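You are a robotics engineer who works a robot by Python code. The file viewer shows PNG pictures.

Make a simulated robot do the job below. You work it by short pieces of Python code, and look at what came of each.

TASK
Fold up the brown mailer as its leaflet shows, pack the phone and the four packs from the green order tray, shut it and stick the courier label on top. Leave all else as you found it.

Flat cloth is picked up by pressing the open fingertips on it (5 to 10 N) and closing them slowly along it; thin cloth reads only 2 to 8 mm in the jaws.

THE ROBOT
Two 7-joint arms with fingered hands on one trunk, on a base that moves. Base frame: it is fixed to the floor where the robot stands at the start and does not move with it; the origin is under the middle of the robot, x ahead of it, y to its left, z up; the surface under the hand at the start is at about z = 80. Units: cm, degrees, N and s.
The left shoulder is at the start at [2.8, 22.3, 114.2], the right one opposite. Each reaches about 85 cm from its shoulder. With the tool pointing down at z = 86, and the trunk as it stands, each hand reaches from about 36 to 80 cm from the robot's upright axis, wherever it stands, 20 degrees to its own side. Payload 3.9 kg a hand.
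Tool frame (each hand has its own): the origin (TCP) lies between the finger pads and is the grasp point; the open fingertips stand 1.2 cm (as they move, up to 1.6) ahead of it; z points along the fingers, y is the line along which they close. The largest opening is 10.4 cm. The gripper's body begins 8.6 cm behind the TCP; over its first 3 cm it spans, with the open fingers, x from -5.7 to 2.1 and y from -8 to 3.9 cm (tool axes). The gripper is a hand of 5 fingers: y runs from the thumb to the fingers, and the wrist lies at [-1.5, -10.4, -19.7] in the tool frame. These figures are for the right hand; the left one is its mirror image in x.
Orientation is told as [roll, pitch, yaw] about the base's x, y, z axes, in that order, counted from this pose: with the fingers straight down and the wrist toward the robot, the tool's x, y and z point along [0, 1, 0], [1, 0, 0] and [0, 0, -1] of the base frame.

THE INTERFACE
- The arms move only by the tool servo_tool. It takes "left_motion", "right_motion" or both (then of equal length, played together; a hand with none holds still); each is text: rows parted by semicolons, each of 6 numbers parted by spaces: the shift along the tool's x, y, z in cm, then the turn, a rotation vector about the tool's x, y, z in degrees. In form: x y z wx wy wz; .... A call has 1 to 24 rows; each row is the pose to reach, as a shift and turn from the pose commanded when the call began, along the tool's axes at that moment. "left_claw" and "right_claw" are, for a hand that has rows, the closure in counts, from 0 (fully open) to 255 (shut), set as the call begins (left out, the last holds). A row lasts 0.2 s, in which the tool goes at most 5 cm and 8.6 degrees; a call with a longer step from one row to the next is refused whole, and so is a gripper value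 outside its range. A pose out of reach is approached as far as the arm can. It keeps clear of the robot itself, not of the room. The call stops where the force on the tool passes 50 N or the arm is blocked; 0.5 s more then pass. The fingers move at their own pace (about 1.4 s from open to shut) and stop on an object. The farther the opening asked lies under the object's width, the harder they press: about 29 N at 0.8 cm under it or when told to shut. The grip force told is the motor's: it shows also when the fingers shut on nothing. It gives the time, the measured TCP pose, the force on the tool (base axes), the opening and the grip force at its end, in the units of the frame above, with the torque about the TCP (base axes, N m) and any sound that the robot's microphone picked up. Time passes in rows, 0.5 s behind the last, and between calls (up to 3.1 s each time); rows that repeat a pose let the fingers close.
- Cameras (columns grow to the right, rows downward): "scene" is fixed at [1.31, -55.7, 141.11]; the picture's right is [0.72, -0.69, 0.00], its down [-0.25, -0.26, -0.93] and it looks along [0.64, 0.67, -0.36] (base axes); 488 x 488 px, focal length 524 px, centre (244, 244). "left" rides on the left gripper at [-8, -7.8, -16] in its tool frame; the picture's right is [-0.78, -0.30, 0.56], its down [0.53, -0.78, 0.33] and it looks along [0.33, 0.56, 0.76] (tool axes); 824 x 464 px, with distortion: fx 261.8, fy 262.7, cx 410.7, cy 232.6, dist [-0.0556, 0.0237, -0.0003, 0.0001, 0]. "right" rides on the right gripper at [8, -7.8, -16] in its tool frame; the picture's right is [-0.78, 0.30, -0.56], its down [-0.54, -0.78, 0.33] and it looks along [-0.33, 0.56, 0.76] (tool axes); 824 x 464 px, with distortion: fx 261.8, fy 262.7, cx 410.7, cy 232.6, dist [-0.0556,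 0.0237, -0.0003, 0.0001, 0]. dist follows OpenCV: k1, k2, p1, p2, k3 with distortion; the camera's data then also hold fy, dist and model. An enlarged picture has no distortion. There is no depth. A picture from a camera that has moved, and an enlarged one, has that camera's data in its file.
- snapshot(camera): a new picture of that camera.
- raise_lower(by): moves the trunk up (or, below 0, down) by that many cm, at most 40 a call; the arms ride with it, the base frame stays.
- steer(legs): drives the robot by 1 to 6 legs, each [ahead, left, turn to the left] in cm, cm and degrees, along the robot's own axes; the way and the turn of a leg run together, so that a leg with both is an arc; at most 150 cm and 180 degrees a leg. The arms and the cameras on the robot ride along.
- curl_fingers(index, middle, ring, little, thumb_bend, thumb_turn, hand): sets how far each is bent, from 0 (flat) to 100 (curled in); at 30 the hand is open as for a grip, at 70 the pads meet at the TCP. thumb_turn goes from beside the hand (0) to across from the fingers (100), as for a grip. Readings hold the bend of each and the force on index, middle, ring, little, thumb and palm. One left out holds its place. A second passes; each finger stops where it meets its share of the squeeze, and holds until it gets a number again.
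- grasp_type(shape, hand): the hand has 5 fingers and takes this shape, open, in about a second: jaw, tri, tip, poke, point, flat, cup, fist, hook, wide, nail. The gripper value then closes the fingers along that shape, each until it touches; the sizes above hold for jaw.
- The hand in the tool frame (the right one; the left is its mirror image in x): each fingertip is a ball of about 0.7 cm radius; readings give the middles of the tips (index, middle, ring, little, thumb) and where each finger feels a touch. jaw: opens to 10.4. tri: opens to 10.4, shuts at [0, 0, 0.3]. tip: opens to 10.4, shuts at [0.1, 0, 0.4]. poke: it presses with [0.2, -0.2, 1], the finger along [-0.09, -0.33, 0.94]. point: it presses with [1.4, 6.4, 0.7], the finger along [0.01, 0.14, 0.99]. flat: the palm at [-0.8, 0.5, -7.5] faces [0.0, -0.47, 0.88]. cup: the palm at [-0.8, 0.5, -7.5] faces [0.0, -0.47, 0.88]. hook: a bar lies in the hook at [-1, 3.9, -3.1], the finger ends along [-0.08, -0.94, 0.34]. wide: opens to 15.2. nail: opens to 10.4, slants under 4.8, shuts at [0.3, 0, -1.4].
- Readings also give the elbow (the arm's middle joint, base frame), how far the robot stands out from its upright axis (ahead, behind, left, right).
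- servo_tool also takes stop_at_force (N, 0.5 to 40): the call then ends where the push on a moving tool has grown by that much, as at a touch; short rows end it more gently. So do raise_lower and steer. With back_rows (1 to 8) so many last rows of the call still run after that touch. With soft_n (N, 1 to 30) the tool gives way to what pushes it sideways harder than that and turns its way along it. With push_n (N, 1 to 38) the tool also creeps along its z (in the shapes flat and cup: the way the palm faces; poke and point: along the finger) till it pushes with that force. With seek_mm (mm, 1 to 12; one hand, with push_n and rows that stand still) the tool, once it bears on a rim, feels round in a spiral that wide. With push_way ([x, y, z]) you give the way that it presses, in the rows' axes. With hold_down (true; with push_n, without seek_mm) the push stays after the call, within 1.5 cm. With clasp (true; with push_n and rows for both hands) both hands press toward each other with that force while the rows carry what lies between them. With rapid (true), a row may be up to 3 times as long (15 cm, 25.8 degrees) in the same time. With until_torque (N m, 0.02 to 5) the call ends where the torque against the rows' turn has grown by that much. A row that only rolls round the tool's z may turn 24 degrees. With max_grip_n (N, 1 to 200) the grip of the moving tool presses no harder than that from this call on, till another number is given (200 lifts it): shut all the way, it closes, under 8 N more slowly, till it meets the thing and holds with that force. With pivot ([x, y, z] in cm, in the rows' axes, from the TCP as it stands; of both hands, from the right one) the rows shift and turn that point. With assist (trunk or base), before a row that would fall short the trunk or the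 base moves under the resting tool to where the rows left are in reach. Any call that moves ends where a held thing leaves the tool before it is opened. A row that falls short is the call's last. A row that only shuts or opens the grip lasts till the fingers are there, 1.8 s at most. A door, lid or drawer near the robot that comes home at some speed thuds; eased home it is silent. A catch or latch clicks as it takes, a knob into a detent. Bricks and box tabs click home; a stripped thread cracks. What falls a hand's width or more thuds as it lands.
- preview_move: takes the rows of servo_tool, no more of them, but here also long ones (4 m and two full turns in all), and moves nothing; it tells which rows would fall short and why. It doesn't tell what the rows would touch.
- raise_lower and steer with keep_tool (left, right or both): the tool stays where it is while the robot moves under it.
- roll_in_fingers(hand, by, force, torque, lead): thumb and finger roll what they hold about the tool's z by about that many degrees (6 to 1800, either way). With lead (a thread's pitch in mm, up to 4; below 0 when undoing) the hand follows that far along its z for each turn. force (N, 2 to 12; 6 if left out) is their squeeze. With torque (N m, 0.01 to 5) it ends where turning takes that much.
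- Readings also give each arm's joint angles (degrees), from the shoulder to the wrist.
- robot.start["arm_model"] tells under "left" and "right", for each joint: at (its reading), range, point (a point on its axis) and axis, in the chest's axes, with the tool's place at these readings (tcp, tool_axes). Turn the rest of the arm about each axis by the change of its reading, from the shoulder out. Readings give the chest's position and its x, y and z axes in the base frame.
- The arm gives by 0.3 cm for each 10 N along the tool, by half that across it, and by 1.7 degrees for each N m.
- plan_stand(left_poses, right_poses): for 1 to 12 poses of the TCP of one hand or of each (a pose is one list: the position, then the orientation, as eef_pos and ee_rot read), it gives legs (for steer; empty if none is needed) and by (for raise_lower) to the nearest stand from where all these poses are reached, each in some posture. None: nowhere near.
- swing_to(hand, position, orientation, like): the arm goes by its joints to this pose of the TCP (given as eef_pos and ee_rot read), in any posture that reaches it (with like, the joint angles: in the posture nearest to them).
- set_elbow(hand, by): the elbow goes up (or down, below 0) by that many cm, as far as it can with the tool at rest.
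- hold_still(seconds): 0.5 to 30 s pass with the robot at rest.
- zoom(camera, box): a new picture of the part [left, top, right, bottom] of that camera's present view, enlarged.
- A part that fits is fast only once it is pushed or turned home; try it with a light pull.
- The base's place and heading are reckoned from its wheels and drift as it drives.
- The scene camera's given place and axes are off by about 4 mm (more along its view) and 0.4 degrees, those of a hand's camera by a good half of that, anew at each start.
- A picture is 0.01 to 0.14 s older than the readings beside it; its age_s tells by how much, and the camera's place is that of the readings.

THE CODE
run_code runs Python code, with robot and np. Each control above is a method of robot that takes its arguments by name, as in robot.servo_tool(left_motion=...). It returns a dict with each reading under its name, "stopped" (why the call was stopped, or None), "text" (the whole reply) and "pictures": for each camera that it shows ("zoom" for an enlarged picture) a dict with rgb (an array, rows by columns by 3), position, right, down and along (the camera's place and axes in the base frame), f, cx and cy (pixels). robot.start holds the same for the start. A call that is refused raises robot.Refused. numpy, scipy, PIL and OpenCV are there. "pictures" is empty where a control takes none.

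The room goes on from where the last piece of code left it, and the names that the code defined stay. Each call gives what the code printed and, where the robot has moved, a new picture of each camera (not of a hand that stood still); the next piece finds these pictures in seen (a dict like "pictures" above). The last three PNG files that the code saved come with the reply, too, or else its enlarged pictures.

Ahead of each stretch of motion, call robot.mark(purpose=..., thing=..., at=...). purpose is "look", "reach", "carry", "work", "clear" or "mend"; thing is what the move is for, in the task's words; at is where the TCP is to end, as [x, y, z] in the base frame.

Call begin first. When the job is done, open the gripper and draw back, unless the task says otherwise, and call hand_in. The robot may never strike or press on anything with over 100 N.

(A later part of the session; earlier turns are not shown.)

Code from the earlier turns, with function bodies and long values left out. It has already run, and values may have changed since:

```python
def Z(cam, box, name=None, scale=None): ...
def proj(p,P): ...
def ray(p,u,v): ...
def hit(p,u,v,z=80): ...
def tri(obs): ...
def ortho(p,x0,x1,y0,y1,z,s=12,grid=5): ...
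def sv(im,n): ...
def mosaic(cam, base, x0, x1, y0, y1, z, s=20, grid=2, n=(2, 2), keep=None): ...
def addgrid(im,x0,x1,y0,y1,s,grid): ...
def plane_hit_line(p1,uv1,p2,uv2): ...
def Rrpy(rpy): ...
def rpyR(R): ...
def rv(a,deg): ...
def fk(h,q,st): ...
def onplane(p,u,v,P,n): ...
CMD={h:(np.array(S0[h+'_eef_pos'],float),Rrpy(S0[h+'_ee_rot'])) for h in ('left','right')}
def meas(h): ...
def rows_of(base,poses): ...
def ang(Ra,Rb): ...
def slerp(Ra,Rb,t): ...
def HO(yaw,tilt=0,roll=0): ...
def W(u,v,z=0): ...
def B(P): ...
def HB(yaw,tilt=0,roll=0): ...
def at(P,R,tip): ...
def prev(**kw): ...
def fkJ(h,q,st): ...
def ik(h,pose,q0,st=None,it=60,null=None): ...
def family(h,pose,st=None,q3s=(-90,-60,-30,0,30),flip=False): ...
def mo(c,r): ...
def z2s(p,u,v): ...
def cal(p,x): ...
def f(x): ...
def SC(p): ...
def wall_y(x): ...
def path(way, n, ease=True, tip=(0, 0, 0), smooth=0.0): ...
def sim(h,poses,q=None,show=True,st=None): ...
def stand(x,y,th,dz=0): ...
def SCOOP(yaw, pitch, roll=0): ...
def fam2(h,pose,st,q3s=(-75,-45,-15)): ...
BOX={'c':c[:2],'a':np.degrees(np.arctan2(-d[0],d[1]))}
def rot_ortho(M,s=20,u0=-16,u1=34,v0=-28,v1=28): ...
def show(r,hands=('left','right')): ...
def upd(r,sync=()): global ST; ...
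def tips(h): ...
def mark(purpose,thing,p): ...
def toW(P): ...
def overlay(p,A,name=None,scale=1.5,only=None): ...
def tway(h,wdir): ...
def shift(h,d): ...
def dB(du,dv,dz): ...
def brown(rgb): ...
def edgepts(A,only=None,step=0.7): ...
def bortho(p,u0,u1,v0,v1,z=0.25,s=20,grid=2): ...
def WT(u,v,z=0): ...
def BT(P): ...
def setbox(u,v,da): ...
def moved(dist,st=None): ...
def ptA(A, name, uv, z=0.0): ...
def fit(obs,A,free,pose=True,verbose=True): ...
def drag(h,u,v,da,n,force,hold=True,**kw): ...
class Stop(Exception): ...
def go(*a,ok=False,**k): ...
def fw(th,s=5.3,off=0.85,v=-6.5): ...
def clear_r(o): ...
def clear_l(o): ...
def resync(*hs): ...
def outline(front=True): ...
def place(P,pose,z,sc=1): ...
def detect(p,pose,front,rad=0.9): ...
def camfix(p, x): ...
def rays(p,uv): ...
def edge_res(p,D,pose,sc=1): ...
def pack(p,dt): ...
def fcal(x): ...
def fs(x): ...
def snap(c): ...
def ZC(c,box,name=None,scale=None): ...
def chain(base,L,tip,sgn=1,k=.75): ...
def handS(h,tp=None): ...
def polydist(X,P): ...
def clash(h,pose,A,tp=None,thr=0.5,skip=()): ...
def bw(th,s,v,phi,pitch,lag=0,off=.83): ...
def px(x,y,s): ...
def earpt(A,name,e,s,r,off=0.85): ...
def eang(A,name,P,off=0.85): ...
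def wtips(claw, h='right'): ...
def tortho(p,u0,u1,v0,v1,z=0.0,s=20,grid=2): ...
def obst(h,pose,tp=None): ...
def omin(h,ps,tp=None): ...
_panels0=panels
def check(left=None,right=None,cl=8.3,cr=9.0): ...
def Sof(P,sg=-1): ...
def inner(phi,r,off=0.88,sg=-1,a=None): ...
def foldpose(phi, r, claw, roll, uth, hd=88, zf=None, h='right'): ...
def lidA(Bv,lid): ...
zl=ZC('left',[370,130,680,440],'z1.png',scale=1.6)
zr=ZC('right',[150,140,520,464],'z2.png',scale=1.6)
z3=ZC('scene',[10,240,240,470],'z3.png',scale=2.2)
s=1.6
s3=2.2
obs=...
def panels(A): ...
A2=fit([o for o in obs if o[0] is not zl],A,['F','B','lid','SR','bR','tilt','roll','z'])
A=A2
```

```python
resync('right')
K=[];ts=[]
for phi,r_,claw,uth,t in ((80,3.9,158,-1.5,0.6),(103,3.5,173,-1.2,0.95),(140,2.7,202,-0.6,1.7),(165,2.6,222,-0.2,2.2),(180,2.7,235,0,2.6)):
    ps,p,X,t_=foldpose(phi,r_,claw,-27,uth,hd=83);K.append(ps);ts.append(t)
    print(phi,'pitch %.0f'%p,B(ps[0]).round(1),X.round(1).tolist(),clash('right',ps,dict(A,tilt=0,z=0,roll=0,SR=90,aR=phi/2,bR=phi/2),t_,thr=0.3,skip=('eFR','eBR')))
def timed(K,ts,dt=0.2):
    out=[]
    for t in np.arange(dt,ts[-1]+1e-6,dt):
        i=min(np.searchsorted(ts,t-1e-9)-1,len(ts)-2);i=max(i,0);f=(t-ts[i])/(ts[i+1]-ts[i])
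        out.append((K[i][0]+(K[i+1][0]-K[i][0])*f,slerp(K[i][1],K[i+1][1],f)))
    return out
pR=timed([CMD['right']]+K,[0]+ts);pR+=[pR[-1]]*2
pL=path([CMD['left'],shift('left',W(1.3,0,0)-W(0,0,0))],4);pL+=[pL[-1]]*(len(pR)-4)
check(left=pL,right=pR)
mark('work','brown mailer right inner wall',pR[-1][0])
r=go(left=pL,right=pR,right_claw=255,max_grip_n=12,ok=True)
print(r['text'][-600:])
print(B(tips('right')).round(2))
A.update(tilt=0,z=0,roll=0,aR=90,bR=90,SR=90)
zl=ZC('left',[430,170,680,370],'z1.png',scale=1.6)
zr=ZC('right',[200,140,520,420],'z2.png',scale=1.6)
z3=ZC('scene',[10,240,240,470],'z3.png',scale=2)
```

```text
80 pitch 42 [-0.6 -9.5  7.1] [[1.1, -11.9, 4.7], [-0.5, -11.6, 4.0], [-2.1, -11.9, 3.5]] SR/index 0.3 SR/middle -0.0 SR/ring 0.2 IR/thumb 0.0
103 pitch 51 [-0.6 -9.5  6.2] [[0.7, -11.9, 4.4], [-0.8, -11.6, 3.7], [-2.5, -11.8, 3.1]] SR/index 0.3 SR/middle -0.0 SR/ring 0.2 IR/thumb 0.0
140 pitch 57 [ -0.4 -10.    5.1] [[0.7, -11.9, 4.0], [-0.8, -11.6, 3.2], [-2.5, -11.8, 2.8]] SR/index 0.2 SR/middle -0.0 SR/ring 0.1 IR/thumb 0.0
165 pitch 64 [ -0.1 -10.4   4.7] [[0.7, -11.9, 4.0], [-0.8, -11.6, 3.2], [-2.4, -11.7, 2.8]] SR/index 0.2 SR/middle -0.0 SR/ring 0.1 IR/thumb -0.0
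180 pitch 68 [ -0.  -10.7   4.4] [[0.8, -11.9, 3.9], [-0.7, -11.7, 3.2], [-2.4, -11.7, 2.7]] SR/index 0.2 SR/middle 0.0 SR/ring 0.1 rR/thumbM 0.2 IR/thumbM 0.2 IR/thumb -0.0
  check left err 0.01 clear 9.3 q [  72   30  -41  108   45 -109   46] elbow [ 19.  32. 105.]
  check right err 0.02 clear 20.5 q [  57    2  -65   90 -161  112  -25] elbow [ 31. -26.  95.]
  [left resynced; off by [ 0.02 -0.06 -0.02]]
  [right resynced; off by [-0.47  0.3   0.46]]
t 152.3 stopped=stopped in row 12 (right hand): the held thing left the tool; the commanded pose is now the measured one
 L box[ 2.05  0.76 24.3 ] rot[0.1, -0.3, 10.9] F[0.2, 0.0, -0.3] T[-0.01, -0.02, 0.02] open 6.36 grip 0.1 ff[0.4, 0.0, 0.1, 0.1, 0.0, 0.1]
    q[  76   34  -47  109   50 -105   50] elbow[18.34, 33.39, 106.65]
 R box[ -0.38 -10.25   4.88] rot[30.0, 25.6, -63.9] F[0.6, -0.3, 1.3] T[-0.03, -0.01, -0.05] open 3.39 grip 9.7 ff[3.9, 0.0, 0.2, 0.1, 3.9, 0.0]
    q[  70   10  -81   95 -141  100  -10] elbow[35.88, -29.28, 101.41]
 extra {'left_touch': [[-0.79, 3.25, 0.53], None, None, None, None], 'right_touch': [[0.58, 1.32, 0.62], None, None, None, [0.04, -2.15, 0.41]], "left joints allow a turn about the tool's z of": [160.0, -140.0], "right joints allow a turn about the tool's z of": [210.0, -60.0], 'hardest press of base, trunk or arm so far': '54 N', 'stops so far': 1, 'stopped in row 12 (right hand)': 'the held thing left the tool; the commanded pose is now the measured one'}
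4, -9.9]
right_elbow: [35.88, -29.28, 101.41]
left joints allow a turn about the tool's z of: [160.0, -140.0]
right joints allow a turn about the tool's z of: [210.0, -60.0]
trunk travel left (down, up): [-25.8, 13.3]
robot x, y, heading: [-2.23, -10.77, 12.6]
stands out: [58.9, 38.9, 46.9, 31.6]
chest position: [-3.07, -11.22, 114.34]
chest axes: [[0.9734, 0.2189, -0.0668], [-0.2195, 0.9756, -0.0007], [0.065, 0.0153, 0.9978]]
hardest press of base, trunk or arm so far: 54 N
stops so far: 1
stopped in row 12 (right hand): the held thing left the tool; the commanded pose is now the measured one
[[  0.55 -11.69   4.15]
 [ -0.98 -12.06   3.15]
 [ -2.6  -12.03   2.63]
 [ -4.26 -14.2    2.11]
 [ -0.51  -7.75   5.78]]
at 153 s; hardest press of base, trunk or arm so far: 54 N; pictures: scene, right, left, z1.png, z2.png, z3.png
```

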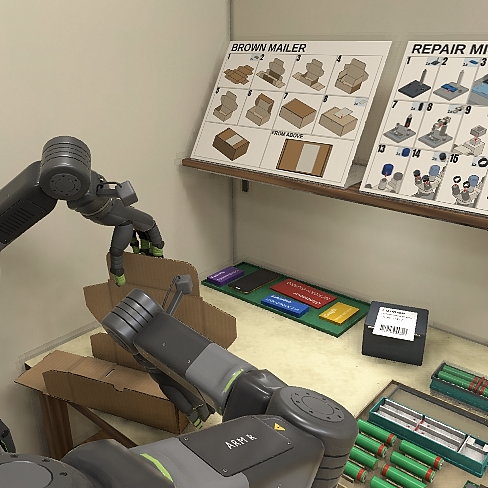

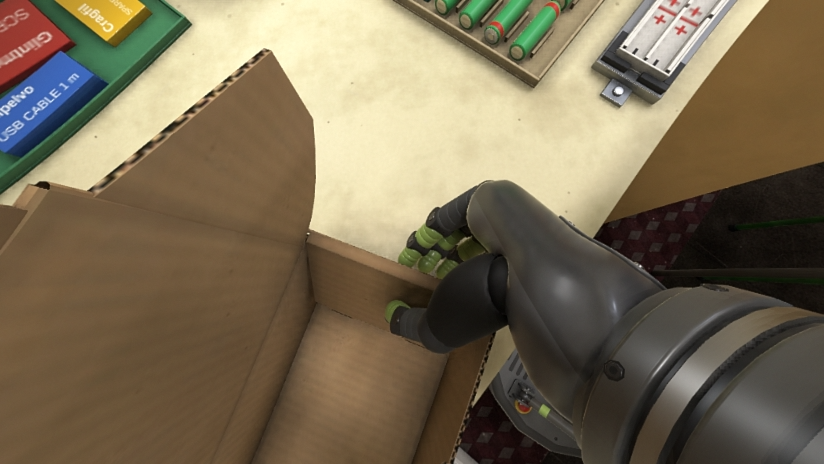

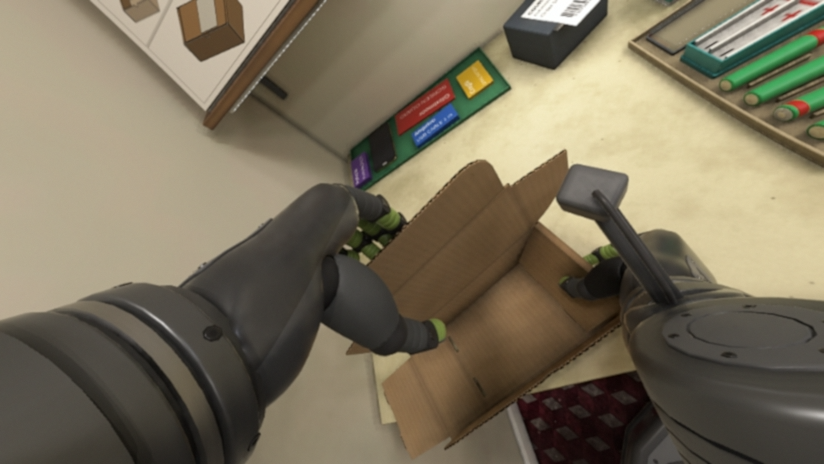

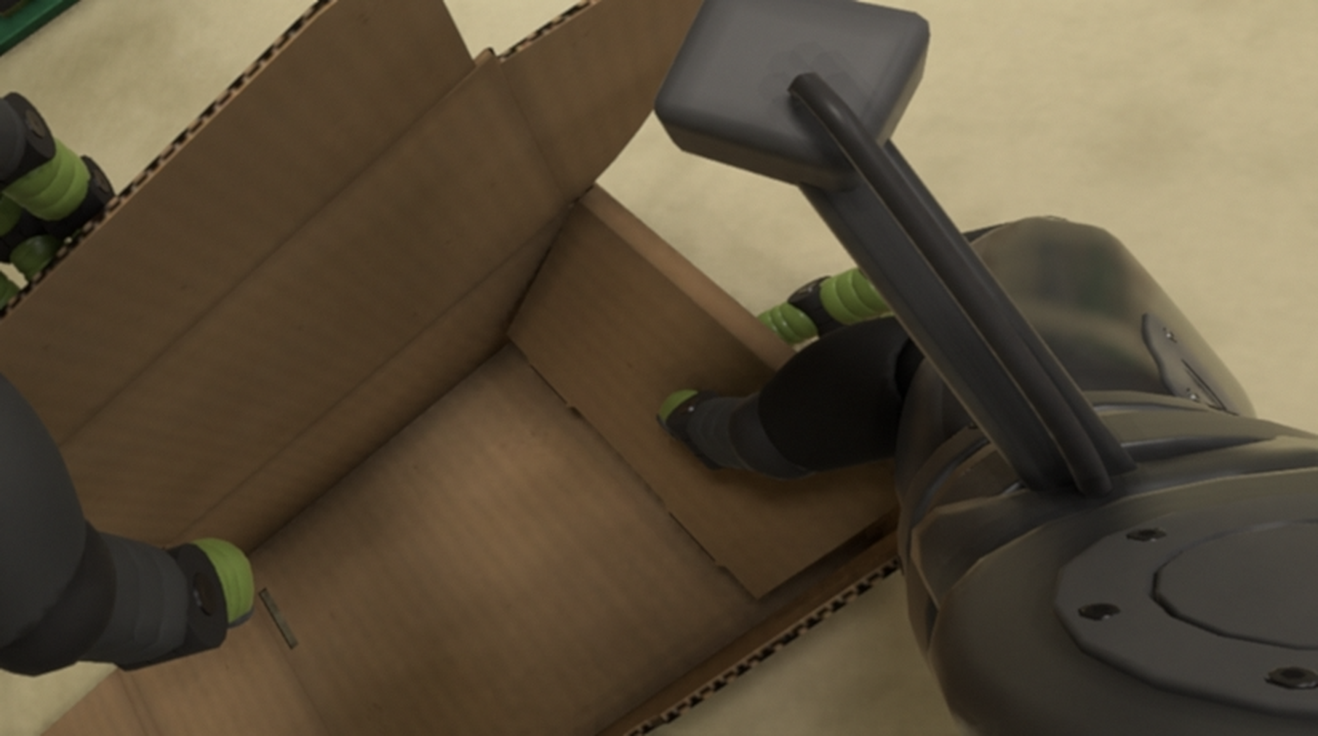

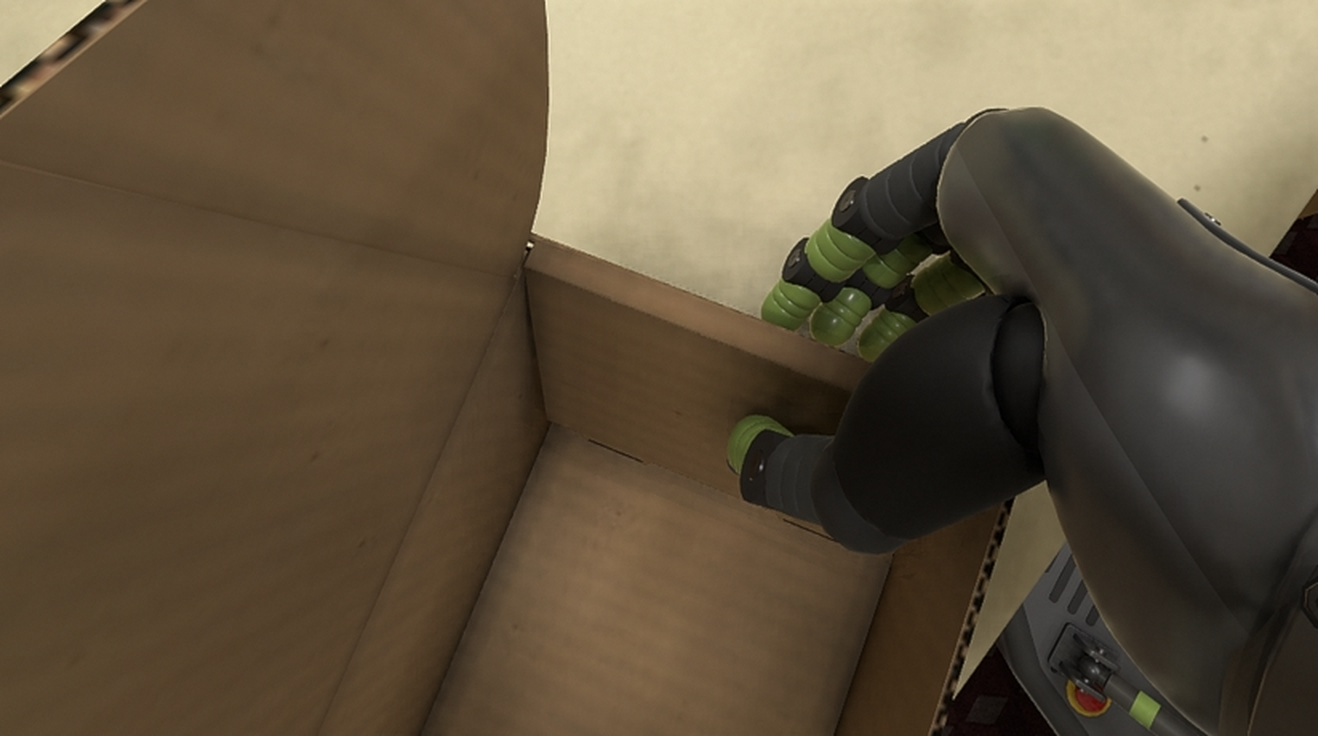

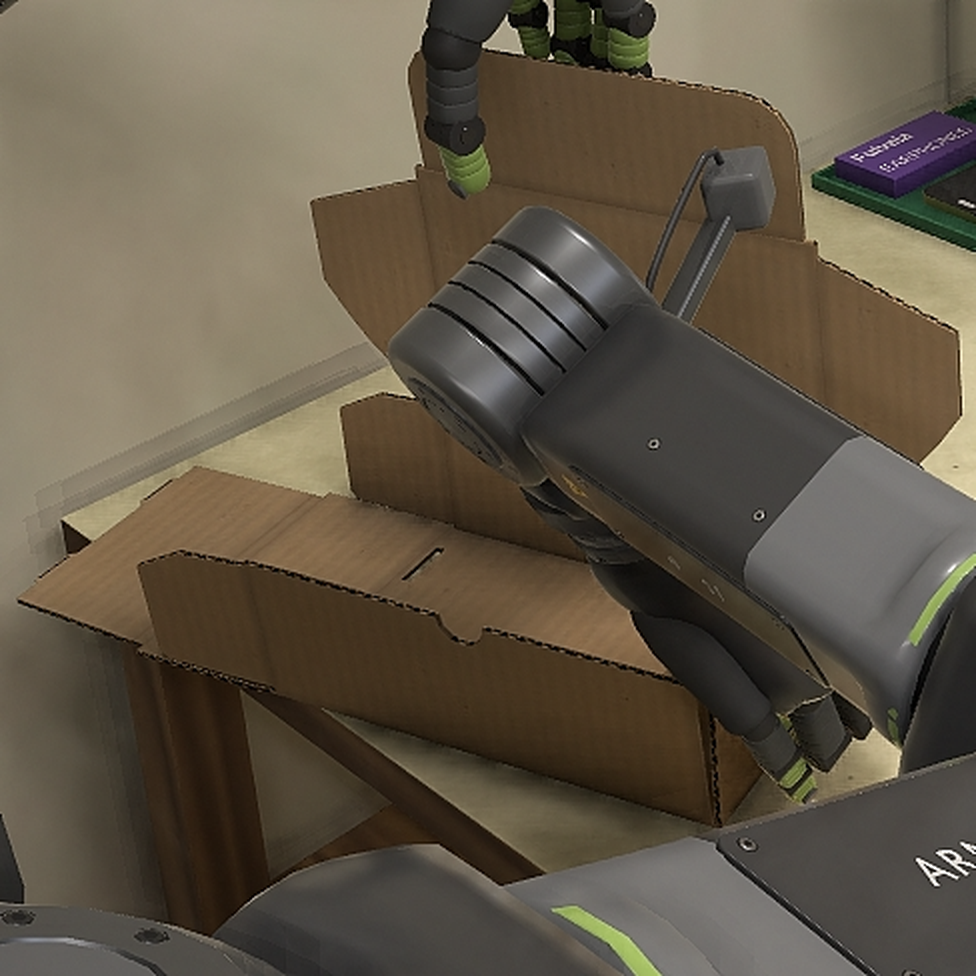

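```python
s=1.6;s3=2.0
obs=[(zl,'IR',(-5.85,-25.5),px(756,598,s)),(zl,'IR',(5.85,-25.5),px(509,333,s)),(zl,'SR',(6.55,-17.95),px(594,188,s)),(zl,'base',(3.37,10.13),px(279,618,s)),(zl,'lid',(25.9,-9.72),px(490,52,s)),
(zr,'IR',(5.85,-25.5),px(549,421,s)),(zr,'SR',(6.55,-17.95),px(533,237,s)),
(z3,'F',(-13.45,-1.07),px(482,631,s3)),(z3,'F',(-13.45,1.07),px(440,614,s3)),(z3,'base',(-6.45,-10.8),px(719,824,s3)),(z3,'dL',(23,15.85),px(311,202,s3)),(z3,'dR',(23,-15.85),px(958,333,s3)),(z3,'eBL',(11.65,16.45),px(341,405,s3)),(z3,'eFL',(-11.65,16.45),px(139,564,s3)),(z3,'IL',(-5.85,25.5),px(18,601,s3)),(z3,'IL',(5.85,25.5),px(195,467,s3)),(z3,'base',(3.37,10.13),px(423,563,s3)),(z3,'SL',(-6.55,17.95),px(139,652,s3))]
A=fit(obs,dict(A,aR=70,bR=85),['F','B','lid','SR','bR','tilt','roll','z'])
overlay(z3,A,'z3.png',scale=2);overlay(zr,A,'z2.png',scale=1.6)
print(B(tips('right')).round(2), wall_y(18.3))
```

```text
box at [-7.49  1.22] turn 17.3 {'F': np.float64(86.9), 'B': np.float64(90.2), 'lid': np.float64(3.8), 'SR': np.float64(91.8), 'bR': np.float64(64.9), 'tilt': np.float64(-1.0), 'roll': np.float64(-0.2), 'z': np.float64(0.1)} res [0.34 0.09 0.5  0.12 0.04 0.17 0.22 0.08 0.16 0.34 0.12 0.08 0.06 0.11
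 0.08 0.21 0.12 0.12]
[[  0.15 -11.37   4.15]
 [ -1.39 -11.65   3.15]
 [ -3.01 -11.53   2.63]
 [ -4.79 -13.59   2.11]
 [ -0.67  -7.37   5.78]] 41.40965578427867
at 153 s; hardest press of base, trunk or arm so far: 54 N; pictures: z3.png, z2.png
```

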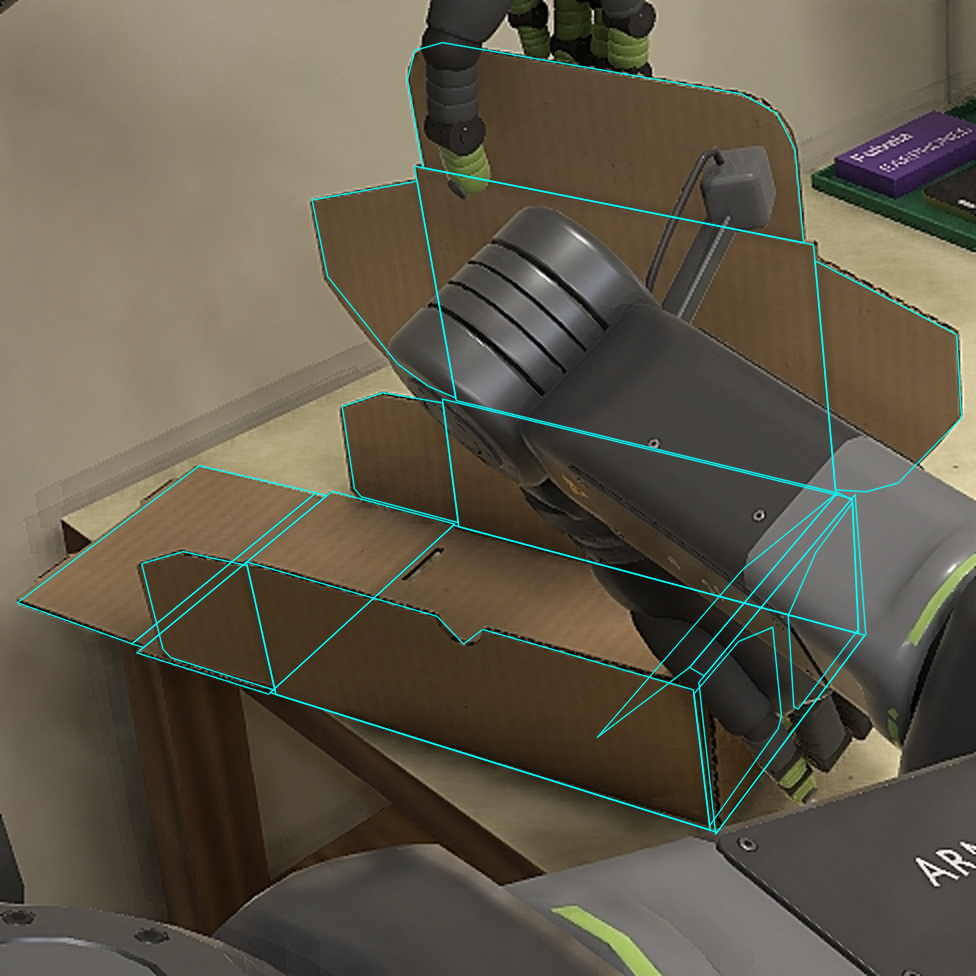

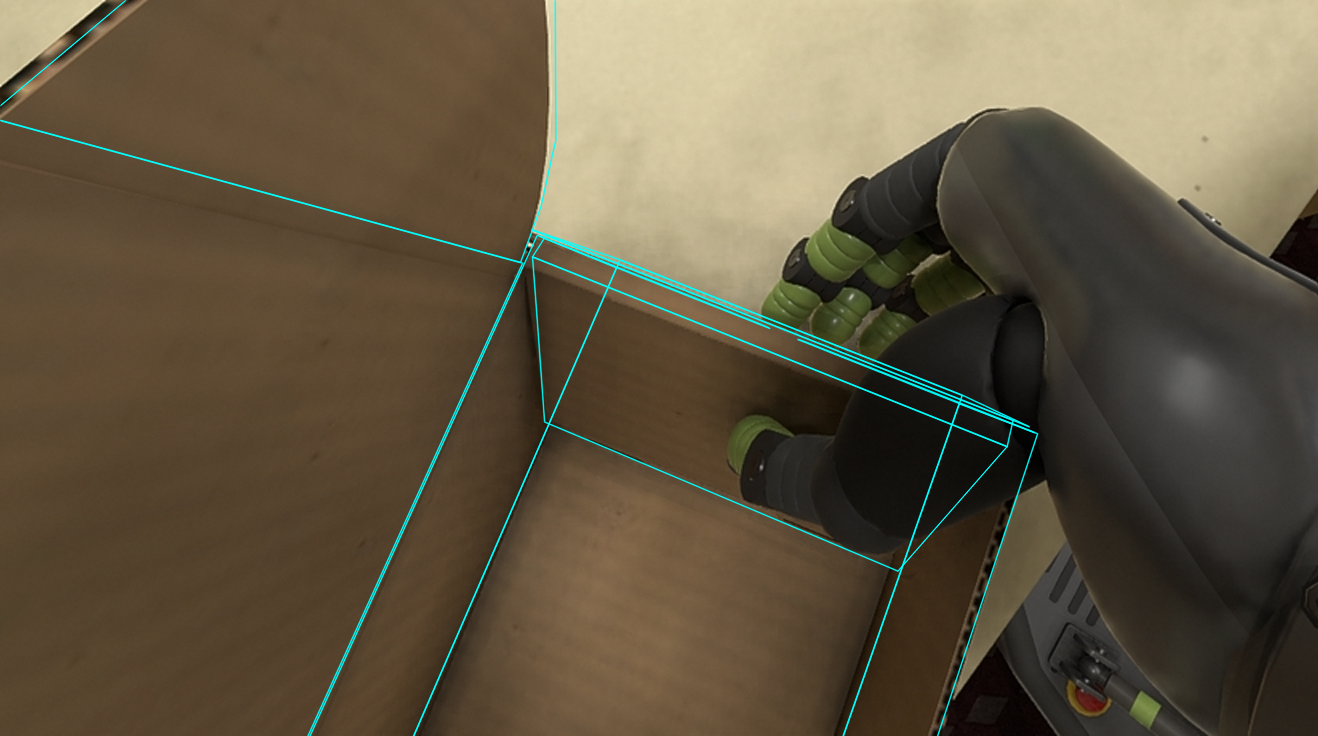

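```python
tgt=(CMD['right'][0]+W(0,-0.55,-0.55)-W(0,0,0),rv(W(1,0,0)-W(0,0,0),-3)@CMD['right'][1])
print(B(tgt[0]),rpyR(tgt[1]),(rv([0,0,1],-BOX['a'])@tgt[1]).round(2))
pR=path([CMD['right'],tgt],3,ease=False);pR+=[pR[-1]]*2
check(right=pR)
mark('work','brown mailer right inner wall',pR[-1][0])
r=go(right=pR,right_claw=255,max_grip_n=200,ok=True)
print([l for l in r['text'].split('\n') if 'sound' in l.lower() or 'click' in l.lower()])
print(B(tips('right')).round(2))
zl=ZC('left',[480,190,660,360],'z1.png',scale=1.6)
zr=ZC('right',[270,190,510,400],'z2.png',scale=1.6)
z3=ZC('scene',[10,240,240,470],'z3.png',scale=2)
```

```text
[ -0.69295176 -10.42680055   4.33      ] [ 29.79636566  22.60576201 -63.98318792] [[ 0.88  0.06  0.48]
 [-0.14 -0.92  0.36]
 [ 0.46 -0.38 -0.8 ]]
  check right err 0.01 clear 26.7 q [  71    9  -82   93 -141  101  -11] elbow [ 36. -29. 102.]
  [right off [-0.13  0.05  0.08] 0.5 deg]
t 154.2 stopped=None
 R box[ -0.8  -10.33   4.41] rot[30.1, 22.9, -63.6] F[-1.9, -0.2, 4.5] T[-0.05, -0.06, -0.01] open 1.75 grip 24.4 ff[11.1, 3.3, 0.9, 0.1, 18.2, 0.0]
    q[  74   10  -86   94 -138   99   -8] elbow[36.3, -28.89, 103.51]
 extra {'left_mean force': [0.19, -0.14, 0.15], 'right_mean force': [-1.49, 0.27, 4.72], 'right_touch': [[0.58, 0.37, 0.37], [-1.32, 0.98, 0.79], [-2.92, 1.08, 0.15], None, [0.02, -1.28, 0.15]], "right joints allow a turn about the tool's z of": [230.0, -70.0], 'hardest press of base, trunk or arm so far': '54 N', 'stops so far': 1}
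[]
[[ -0.12 -11.08   4.15]
 [ -1.49 -11.28   3.16]
 [ -3.15 -11.52   2.66]
 [ -4.89 -13.58   1.93]
 [ -0.77  -8.71   4.85]]
at 154 s; hardest press of base, trunk or arm so far: 54 N; pictures: scene, right, z1.png, z2.png, z3.png
```

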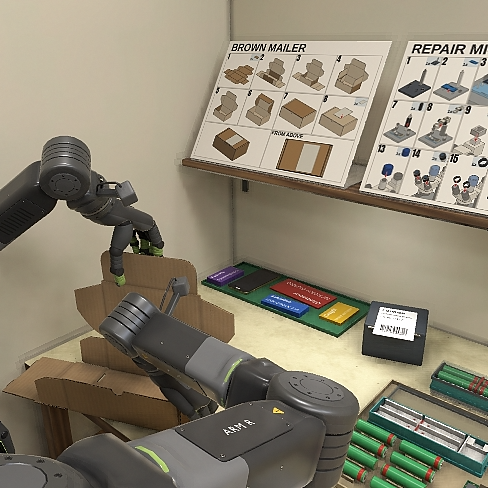

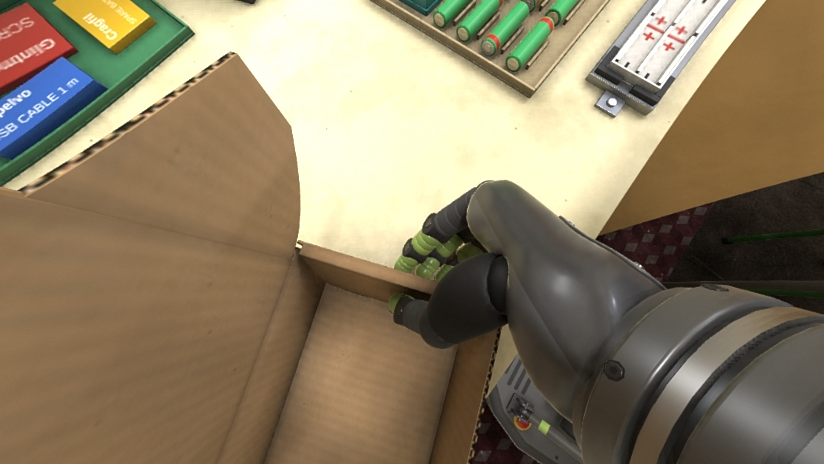

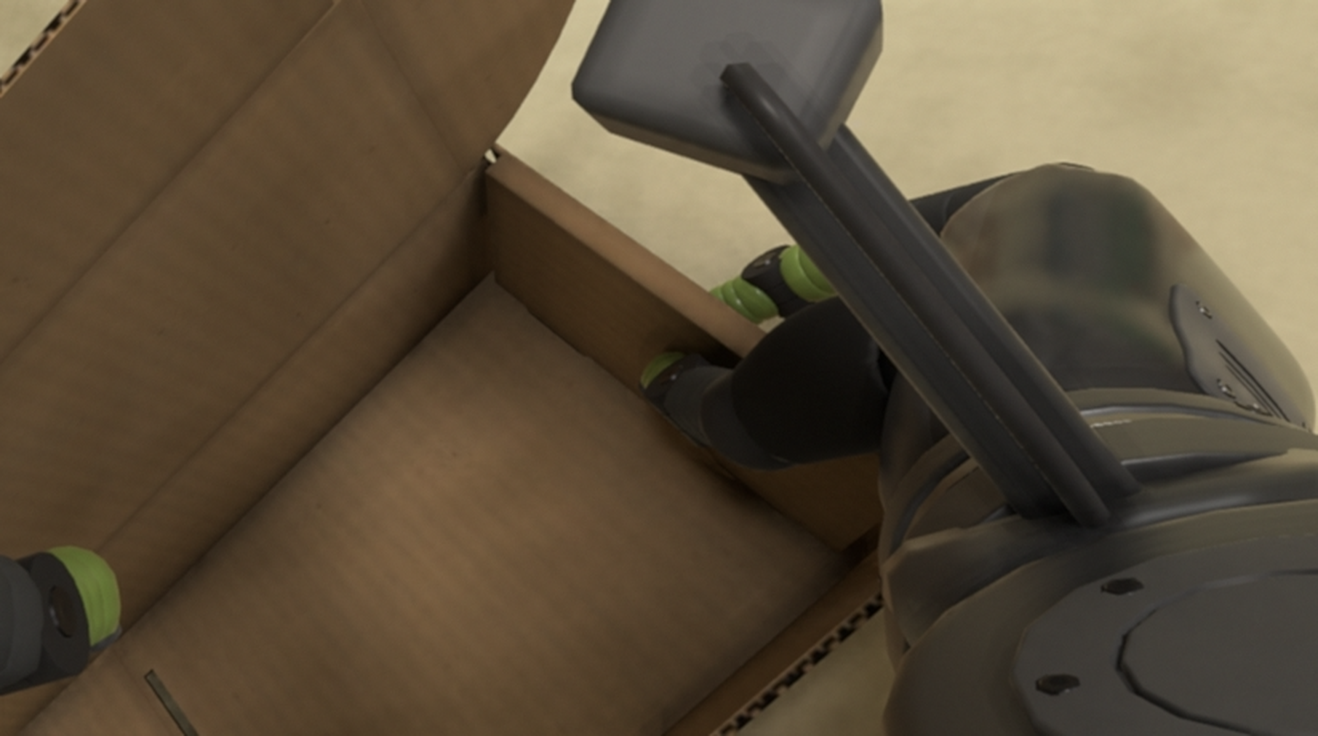

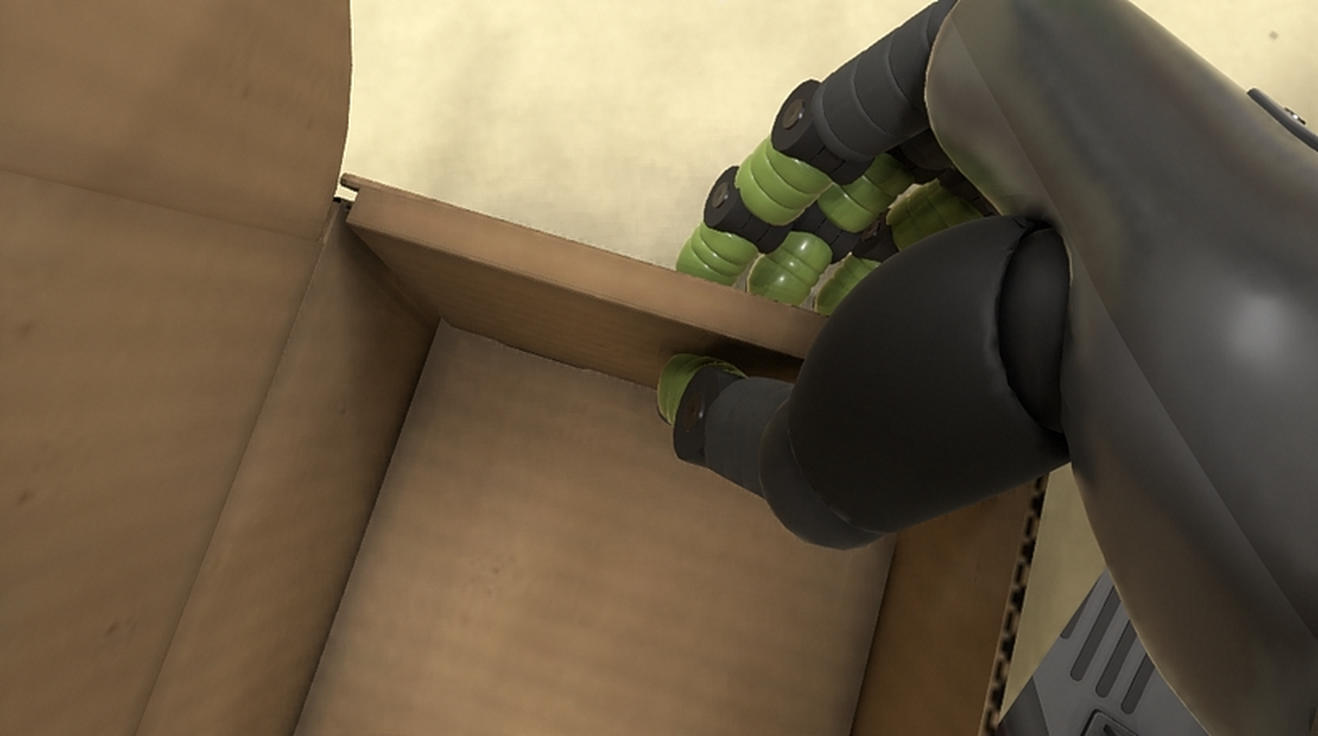

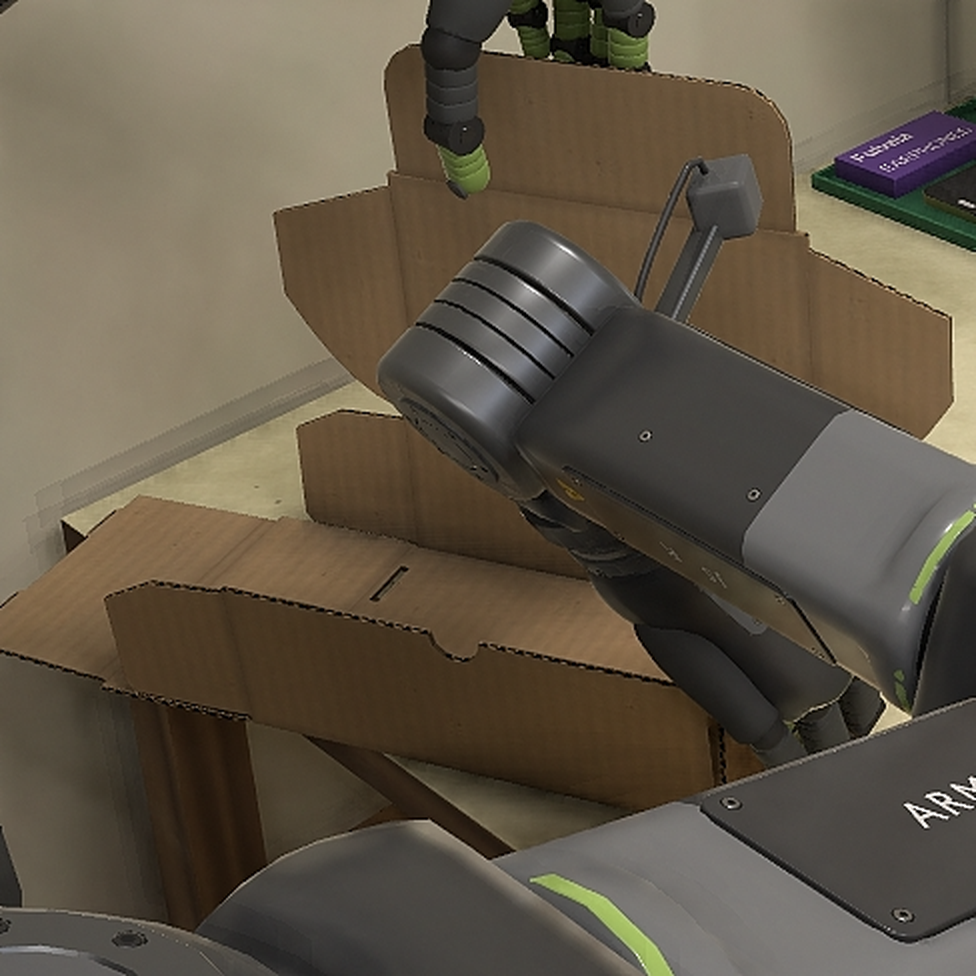

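```python
s=1.6;s3=2.0
obs=[(zl,'IR',(5.85,-25.5),px(494,274,s)),(zl,'SR',(6.55,-17.95),px(495,148,s)),
(zr,'IR',(5.85,-25.5),px(440,319,s)),(zr,'SR',(6.55,-17.95),px(343,180,s)),
(z3,'F',(-13.45,-1.07),px(478,646,s3)),(z3,'F',(-13.45,1.07),px(432,633,s3)),(z3,'dL',(23,15.85),px(273,213,s3)),(z3,'dR',(23,-15.85),px(952,318,s3)),(z3,'eBL',(11.65,16.45),px(297,427,s3)),(z3,'eFL',(-11.65,16.45),px(105,598,s3)),(z3,'IL',(5.85,25.5),px(137,495,s3)),(z3,'base',(3.37,10.13),px(388,583,s3)),(z3,'SL',(-6.55,17.95),px(103,685,s3)),(z3,'lid',(25.9,-9.72),px(806,233,s3)),(z3,'lid',(25.9,9.72),px(387,172,s3))]
A=fit(obs,dict(A,aR=80,bR=85),['F','B','lid','SR','bR','tilt','roll','z'])
print(B(tips('right')).round(2),B(tips('left')).round(1))
Rb=lambda R:(rv([0,0,1],-BOX['a'])@R).round(2)
print(Rb(CMD['right'][1]))
def bax(i): return W(*np.eye(3)[i])-W(0,0,0)
for dp,dr in ((17,10),(22,10),(17,0)):
    R_=rv(bax(1),dr)@rv(bax(0),-dp)@CMD['right'][1];t=wtips(207)
    ps=(W(-0.3,-9.95,3.5),R_)
    print(dp,dr,Rb(R_).T.tolist(),B(ps[0]+t@R_.T).round(1).tolist(),'cam',B(ps[0]+ps[1]@[8.3,-8.3,-17]).round(1),'wrist',B(ps[0]+ps[1]@[-1.5,-10.4,-19.7]).round(1))
    pR=path([CMD['right'],ps],5);oo=sim('right',pR,show=False);print('   ',oo[-1][0].round(),oo[-1][1],clash('right',ps,dict(A,bR=75,tilt=0,z=0,roll=0),t,thr=0.5,skip=('eFR','eBR')),prev(right=pR).split('\n')[0])
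```

```text
box at [-8.49  1.06] turn 22.6 {'F': np.float64(85.8), 'B': np.float64(89.1), 'lid': np.float64(2.2), 'SR': np.float64(91.1), 'bR': np.float64(84.7), 'tilt': np.float64(-0.9), 'roll': np.float64(0.2), 'z': np.float64(0.2)} res [0.15 0.26 0.33 0.1  0.05 0.11 0.1  0.03 0.09 0.07 0.1  0.12 0.19 0.04
 0.07]
[[ -0.18 -11.26   4.15]
 [ -1.56 -11.32   3.16]
 [ -3.24 -11.41   2.66]
 [ -5.16 -13.29   1.93]
 [ -0.61  -8.84   4.85]] [[ 6.9 -1.1 23.9]
 [ 7.3  0.5 23.9]
 [ 8.   2.  24.3]
 [ 8.6  3.3 25.5]
 [-0.2  1.7 23.9]]
[[ 0.86 -0.03  0.51]
 [-0.22 -0.92  0.32]
 [ 0.46 -0.38 -0.8 ]]
17 10 [[0.94, -0.08, 0.35], [-0.05, -0.99, -0.09], [0.35, 0.07, -0.93]] [[0.3, -12.2, 3.1], [-1.3, -12.0, 2.5], [-3.0, -12.0, 2.4], [-4.8, -12.1, 2.9], [-0.1, -7.7, 3.4]] cam [ 1.9 -3.5 23. ] wrist [-8.1 -0.9 22.3]
    [  78.   -3.  -92.   77. -134.  109.  -18.] 6.415180119975426e-05 SR/middle 0.4 SR/ring 0.4 SR/little 0.5 IR/thumb -0.4 every row is in reach
22 10 [[0.94, -0.03, 0.35], [-0.03, -1.0, -0.01], [0.35, -0.01, -0.94]] [[0.4, -12.2, 3.3], [-1.2, -12.0, 2.7], [-2.9, -12.1, 2.5], [-4.7, -12.2, 3.1], [-0.2, -7.7, 3.2]] cam [ 1.8 -1.8 22.4] wrist [-8.3  0.6 21.5]
    [  79.   -6.  -94.   74. -135.  111.  -19.] 9.99712721479491e-05 SR/middle 0.4 SR/ring 0.5 IR/thumb -0.5 every row is in reach
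17 0 [[0.86, -0.08, 0.5], [-0.03, -0.99, -0.1], [0.51, 0.07, -0.86]] [[0.4, -12.2, 3.2], [-1.1, -12.0, 2.4], [-2.7, -12.0, 1.9], [-4.6, -12.1, 2.2], [-0.1, -7.7, 3.5]] cam [-1.5 -3.5 23.1] wrist [-11.3  -0.9  20.7]
    [  77.   -1.  -94.   84. -142.  108.  -10.] 3.535774965093715e-05 SR/middle 0.4 SR/ring 0.3 SR/little 0.5 IR/thumb -0.4 every row is in reach
at 154 s; hardest press of base, trunk or arm so far: 54 N; pictures: scene
```

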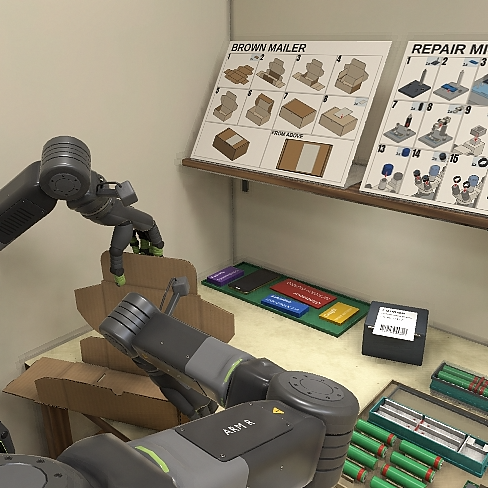

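```python
R_=rv(bax(1),11)@rv(bax(0),-13)@CMD['right'][1];t=wtips(203)
ps=(W(-0.3,-9.55,2.85),R_)
print(B(ps[0]+t@R_.T).round(1).tolist(),'cam',B(ps[0]+ps[1]@[8.3,-8.3,-17]).round(1),clash('right',ps,dict(A,bR=75,tilt=0,z=0,roll=0),t,thr=0.5,skip=('eFR','eBR')))
p0=shift('right',W(0,0.35,0.15)-W(0,0,0))
pR=[p0]+path([p0,ps],4)
check(right=pR)
mark('work','brown mailer right inner wall',pR[-1][0])
r=go(right=pR,right_claw=203,ok=True)
print(B(tips('right')).round(2))
def snd(r): print('SOUND',{k:v for k,v in r.items() if 'sound' in k.lower() or 'heard' in k.lower() or 'micro' in k.lower()},[l for l in r['text'].split('\n') if any(w in l.lower() for w in('sound','click','thud','heard','crack'))])
snd(r)
zr=ZC('right',[270,190,510,400],'z2.png',scale=1.6)
```

```text
[[0.3, -11.9, 2.3], [-1.3, -11.6, 1.8], [-3.0, -11.6, 1.6], [-4.8, -11.7, 2.2], [-0.1, -7.2, 2.9]] cam [ 2.3 -4.5 22.7] SR/index 0.2 SR/middle -0.0 SR/ring -0.1 SR/little 0.1 IR/thumb -0.1
  check right err 0.00 clear 27.9 q [  77   -2  -90   76 -133  107  -18] elbow [ 35. -22. 105.]
  [right off [-0.01 -0.17  0.01] 0.2 deg]
t 156.5 stopped=None
 R box[-0.39 -9.69  2.86] rot[18.9, 9.1, -65.8] F[-0.9, -0.2, 0.2] T[-0.03, -0.04, 0.01] open 2.82 grip 8.5 ff[2.6, 0.9, 1.4, 0.1, 4.8, 0.1]
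    q[  80   -2  -94   78 -128  105  -15] elbow[36.11, -22.6, 106.36]
 extra {'right_touch': [[0.49, 1.21, 0.3], [-1.17, 1.33, 0.44], [-2.76, 1.52, 0.11], None, [0.08, -0.92, 0.1]], "right joints allow a turn about the tool's z of": [240.0, -90.0], 'hardest press of base, trunk or arm so far': '54 N', 'stops so far': 1}
[[  0.18 -11.36   2.54]
 [ -1.45 -11.43   1.91]
 [ -3.16 -11.35   1.64]
 [ -5.03 -11.5    2.21]
 [ -0.2   -8.28   3.06]]
SOUND {} []
at 157 s; hardest press of base, trunk or arm so far: 54 N; pictures: scene, right, z2.png
```

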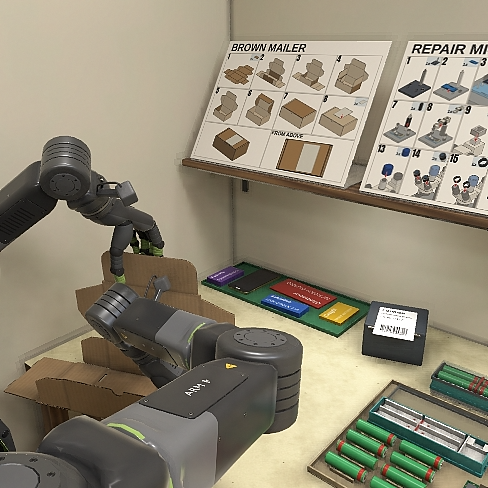

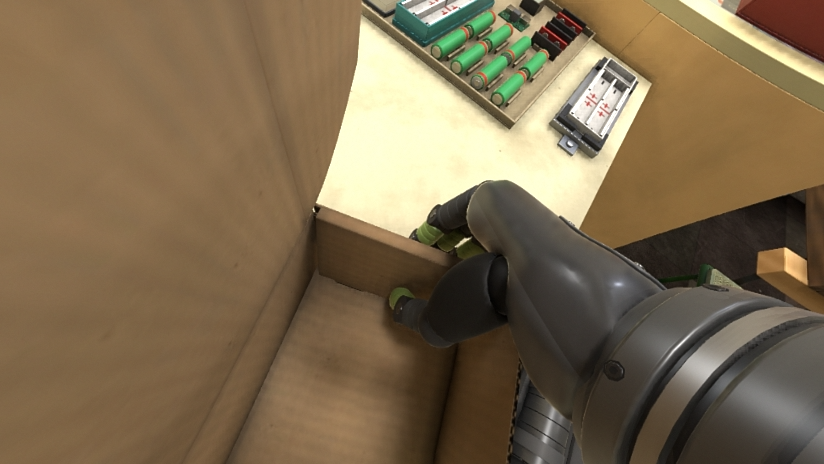

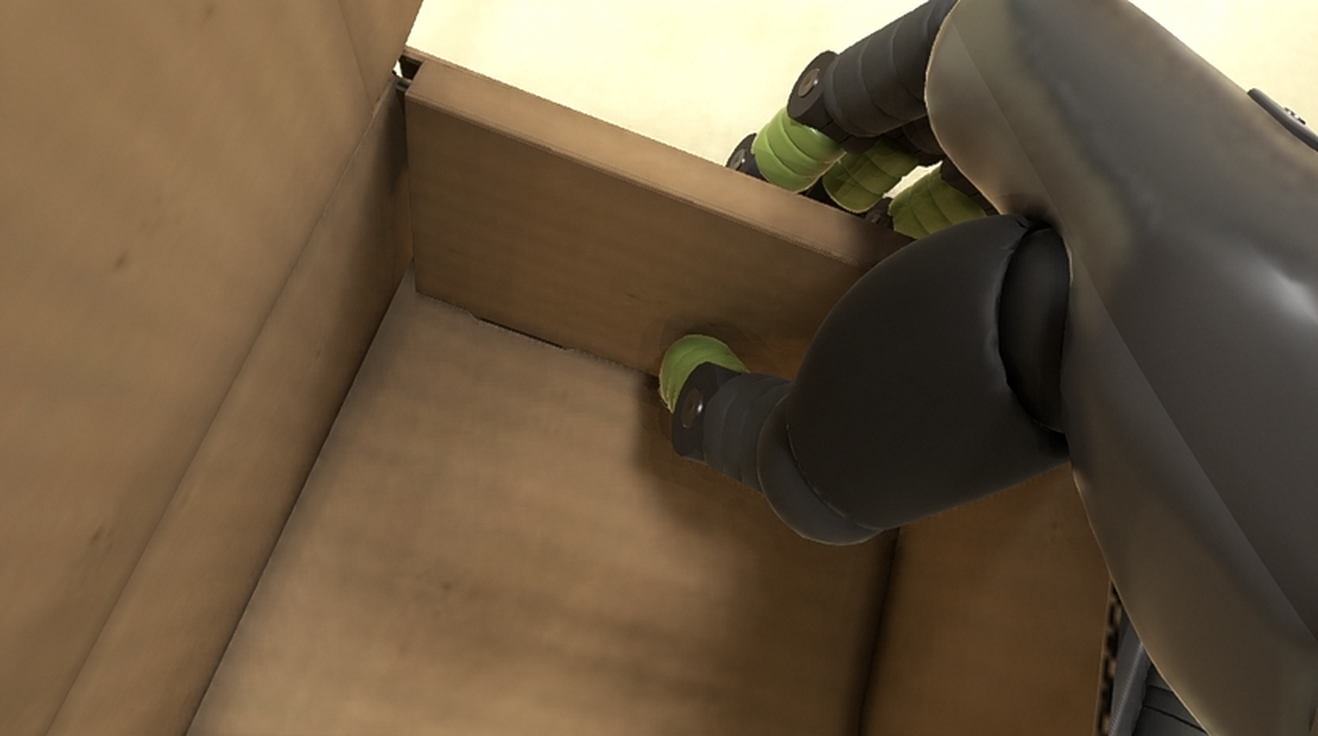

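```python
tgt=shift('right',W(0,-0.45,0.05)-W(0,0,0))
pR=path([CMD['right'],tgt],2,ease=False);pR+=[pR[-1]]*2
mark('work','brown mailer right tabs',pR[-1][0])
r=go(right=pR,right_claw=255,ok=True);snd(r)
print(B(tips('right')).round(2))
zr=ZC('right',[270,190,510,400],'z2.png',scale=1.6)
zl=ZC('left',[380,150,680,440],'z1.png',scale=1.6)
```

```text
[right off [-0.23 -0.23  0.  ] 0.1 deg]
t 157.9 stopped=None
 R box[ -0.62 -10.09   2.9 ] rot[19.0, 9.1, -65.7] F[0.1, -0.5, 0.0] T[-0.05, -0.05, 0.02] open 1.09 grip 28.6 ff[13.6, 7.4, 1.5, 0.1, 22.3, 0.0]
    q[  80   -1  -94   78 -128  105  -15] elbow[36.4, -22.48, 106.46]
 extra {'left_mean force': [0.25, 0.01, 0.25], 'right_mean force': [-0.07, 0.03, -0.18], 'right_touch': [[0.86, 0.46, 0.35], [-1.21, 0.69, 0.33], [-2.85, 0.82, 0.01], None, [0.14, -0.37, -0.03]], "right joints allow a turn about the tool's z of": [240.0, -90.0], 'hardest press of base, trunk or arm so far': '54 N', 'stops so far': 1}
SOUND {} []
[[  0.25 -11.03   2.72]
 [ -1.6  -10.97   2.1 ]
 [ -3.35 -11.12   1.81]
 [ -5.19 -11.16   2.48]
 [ -0.4   -9.25   3.04]]
at 158 s; hardest press of base, trunk or arm so far: 54 N; pictures: scene, right, z2.png, z1.png
```

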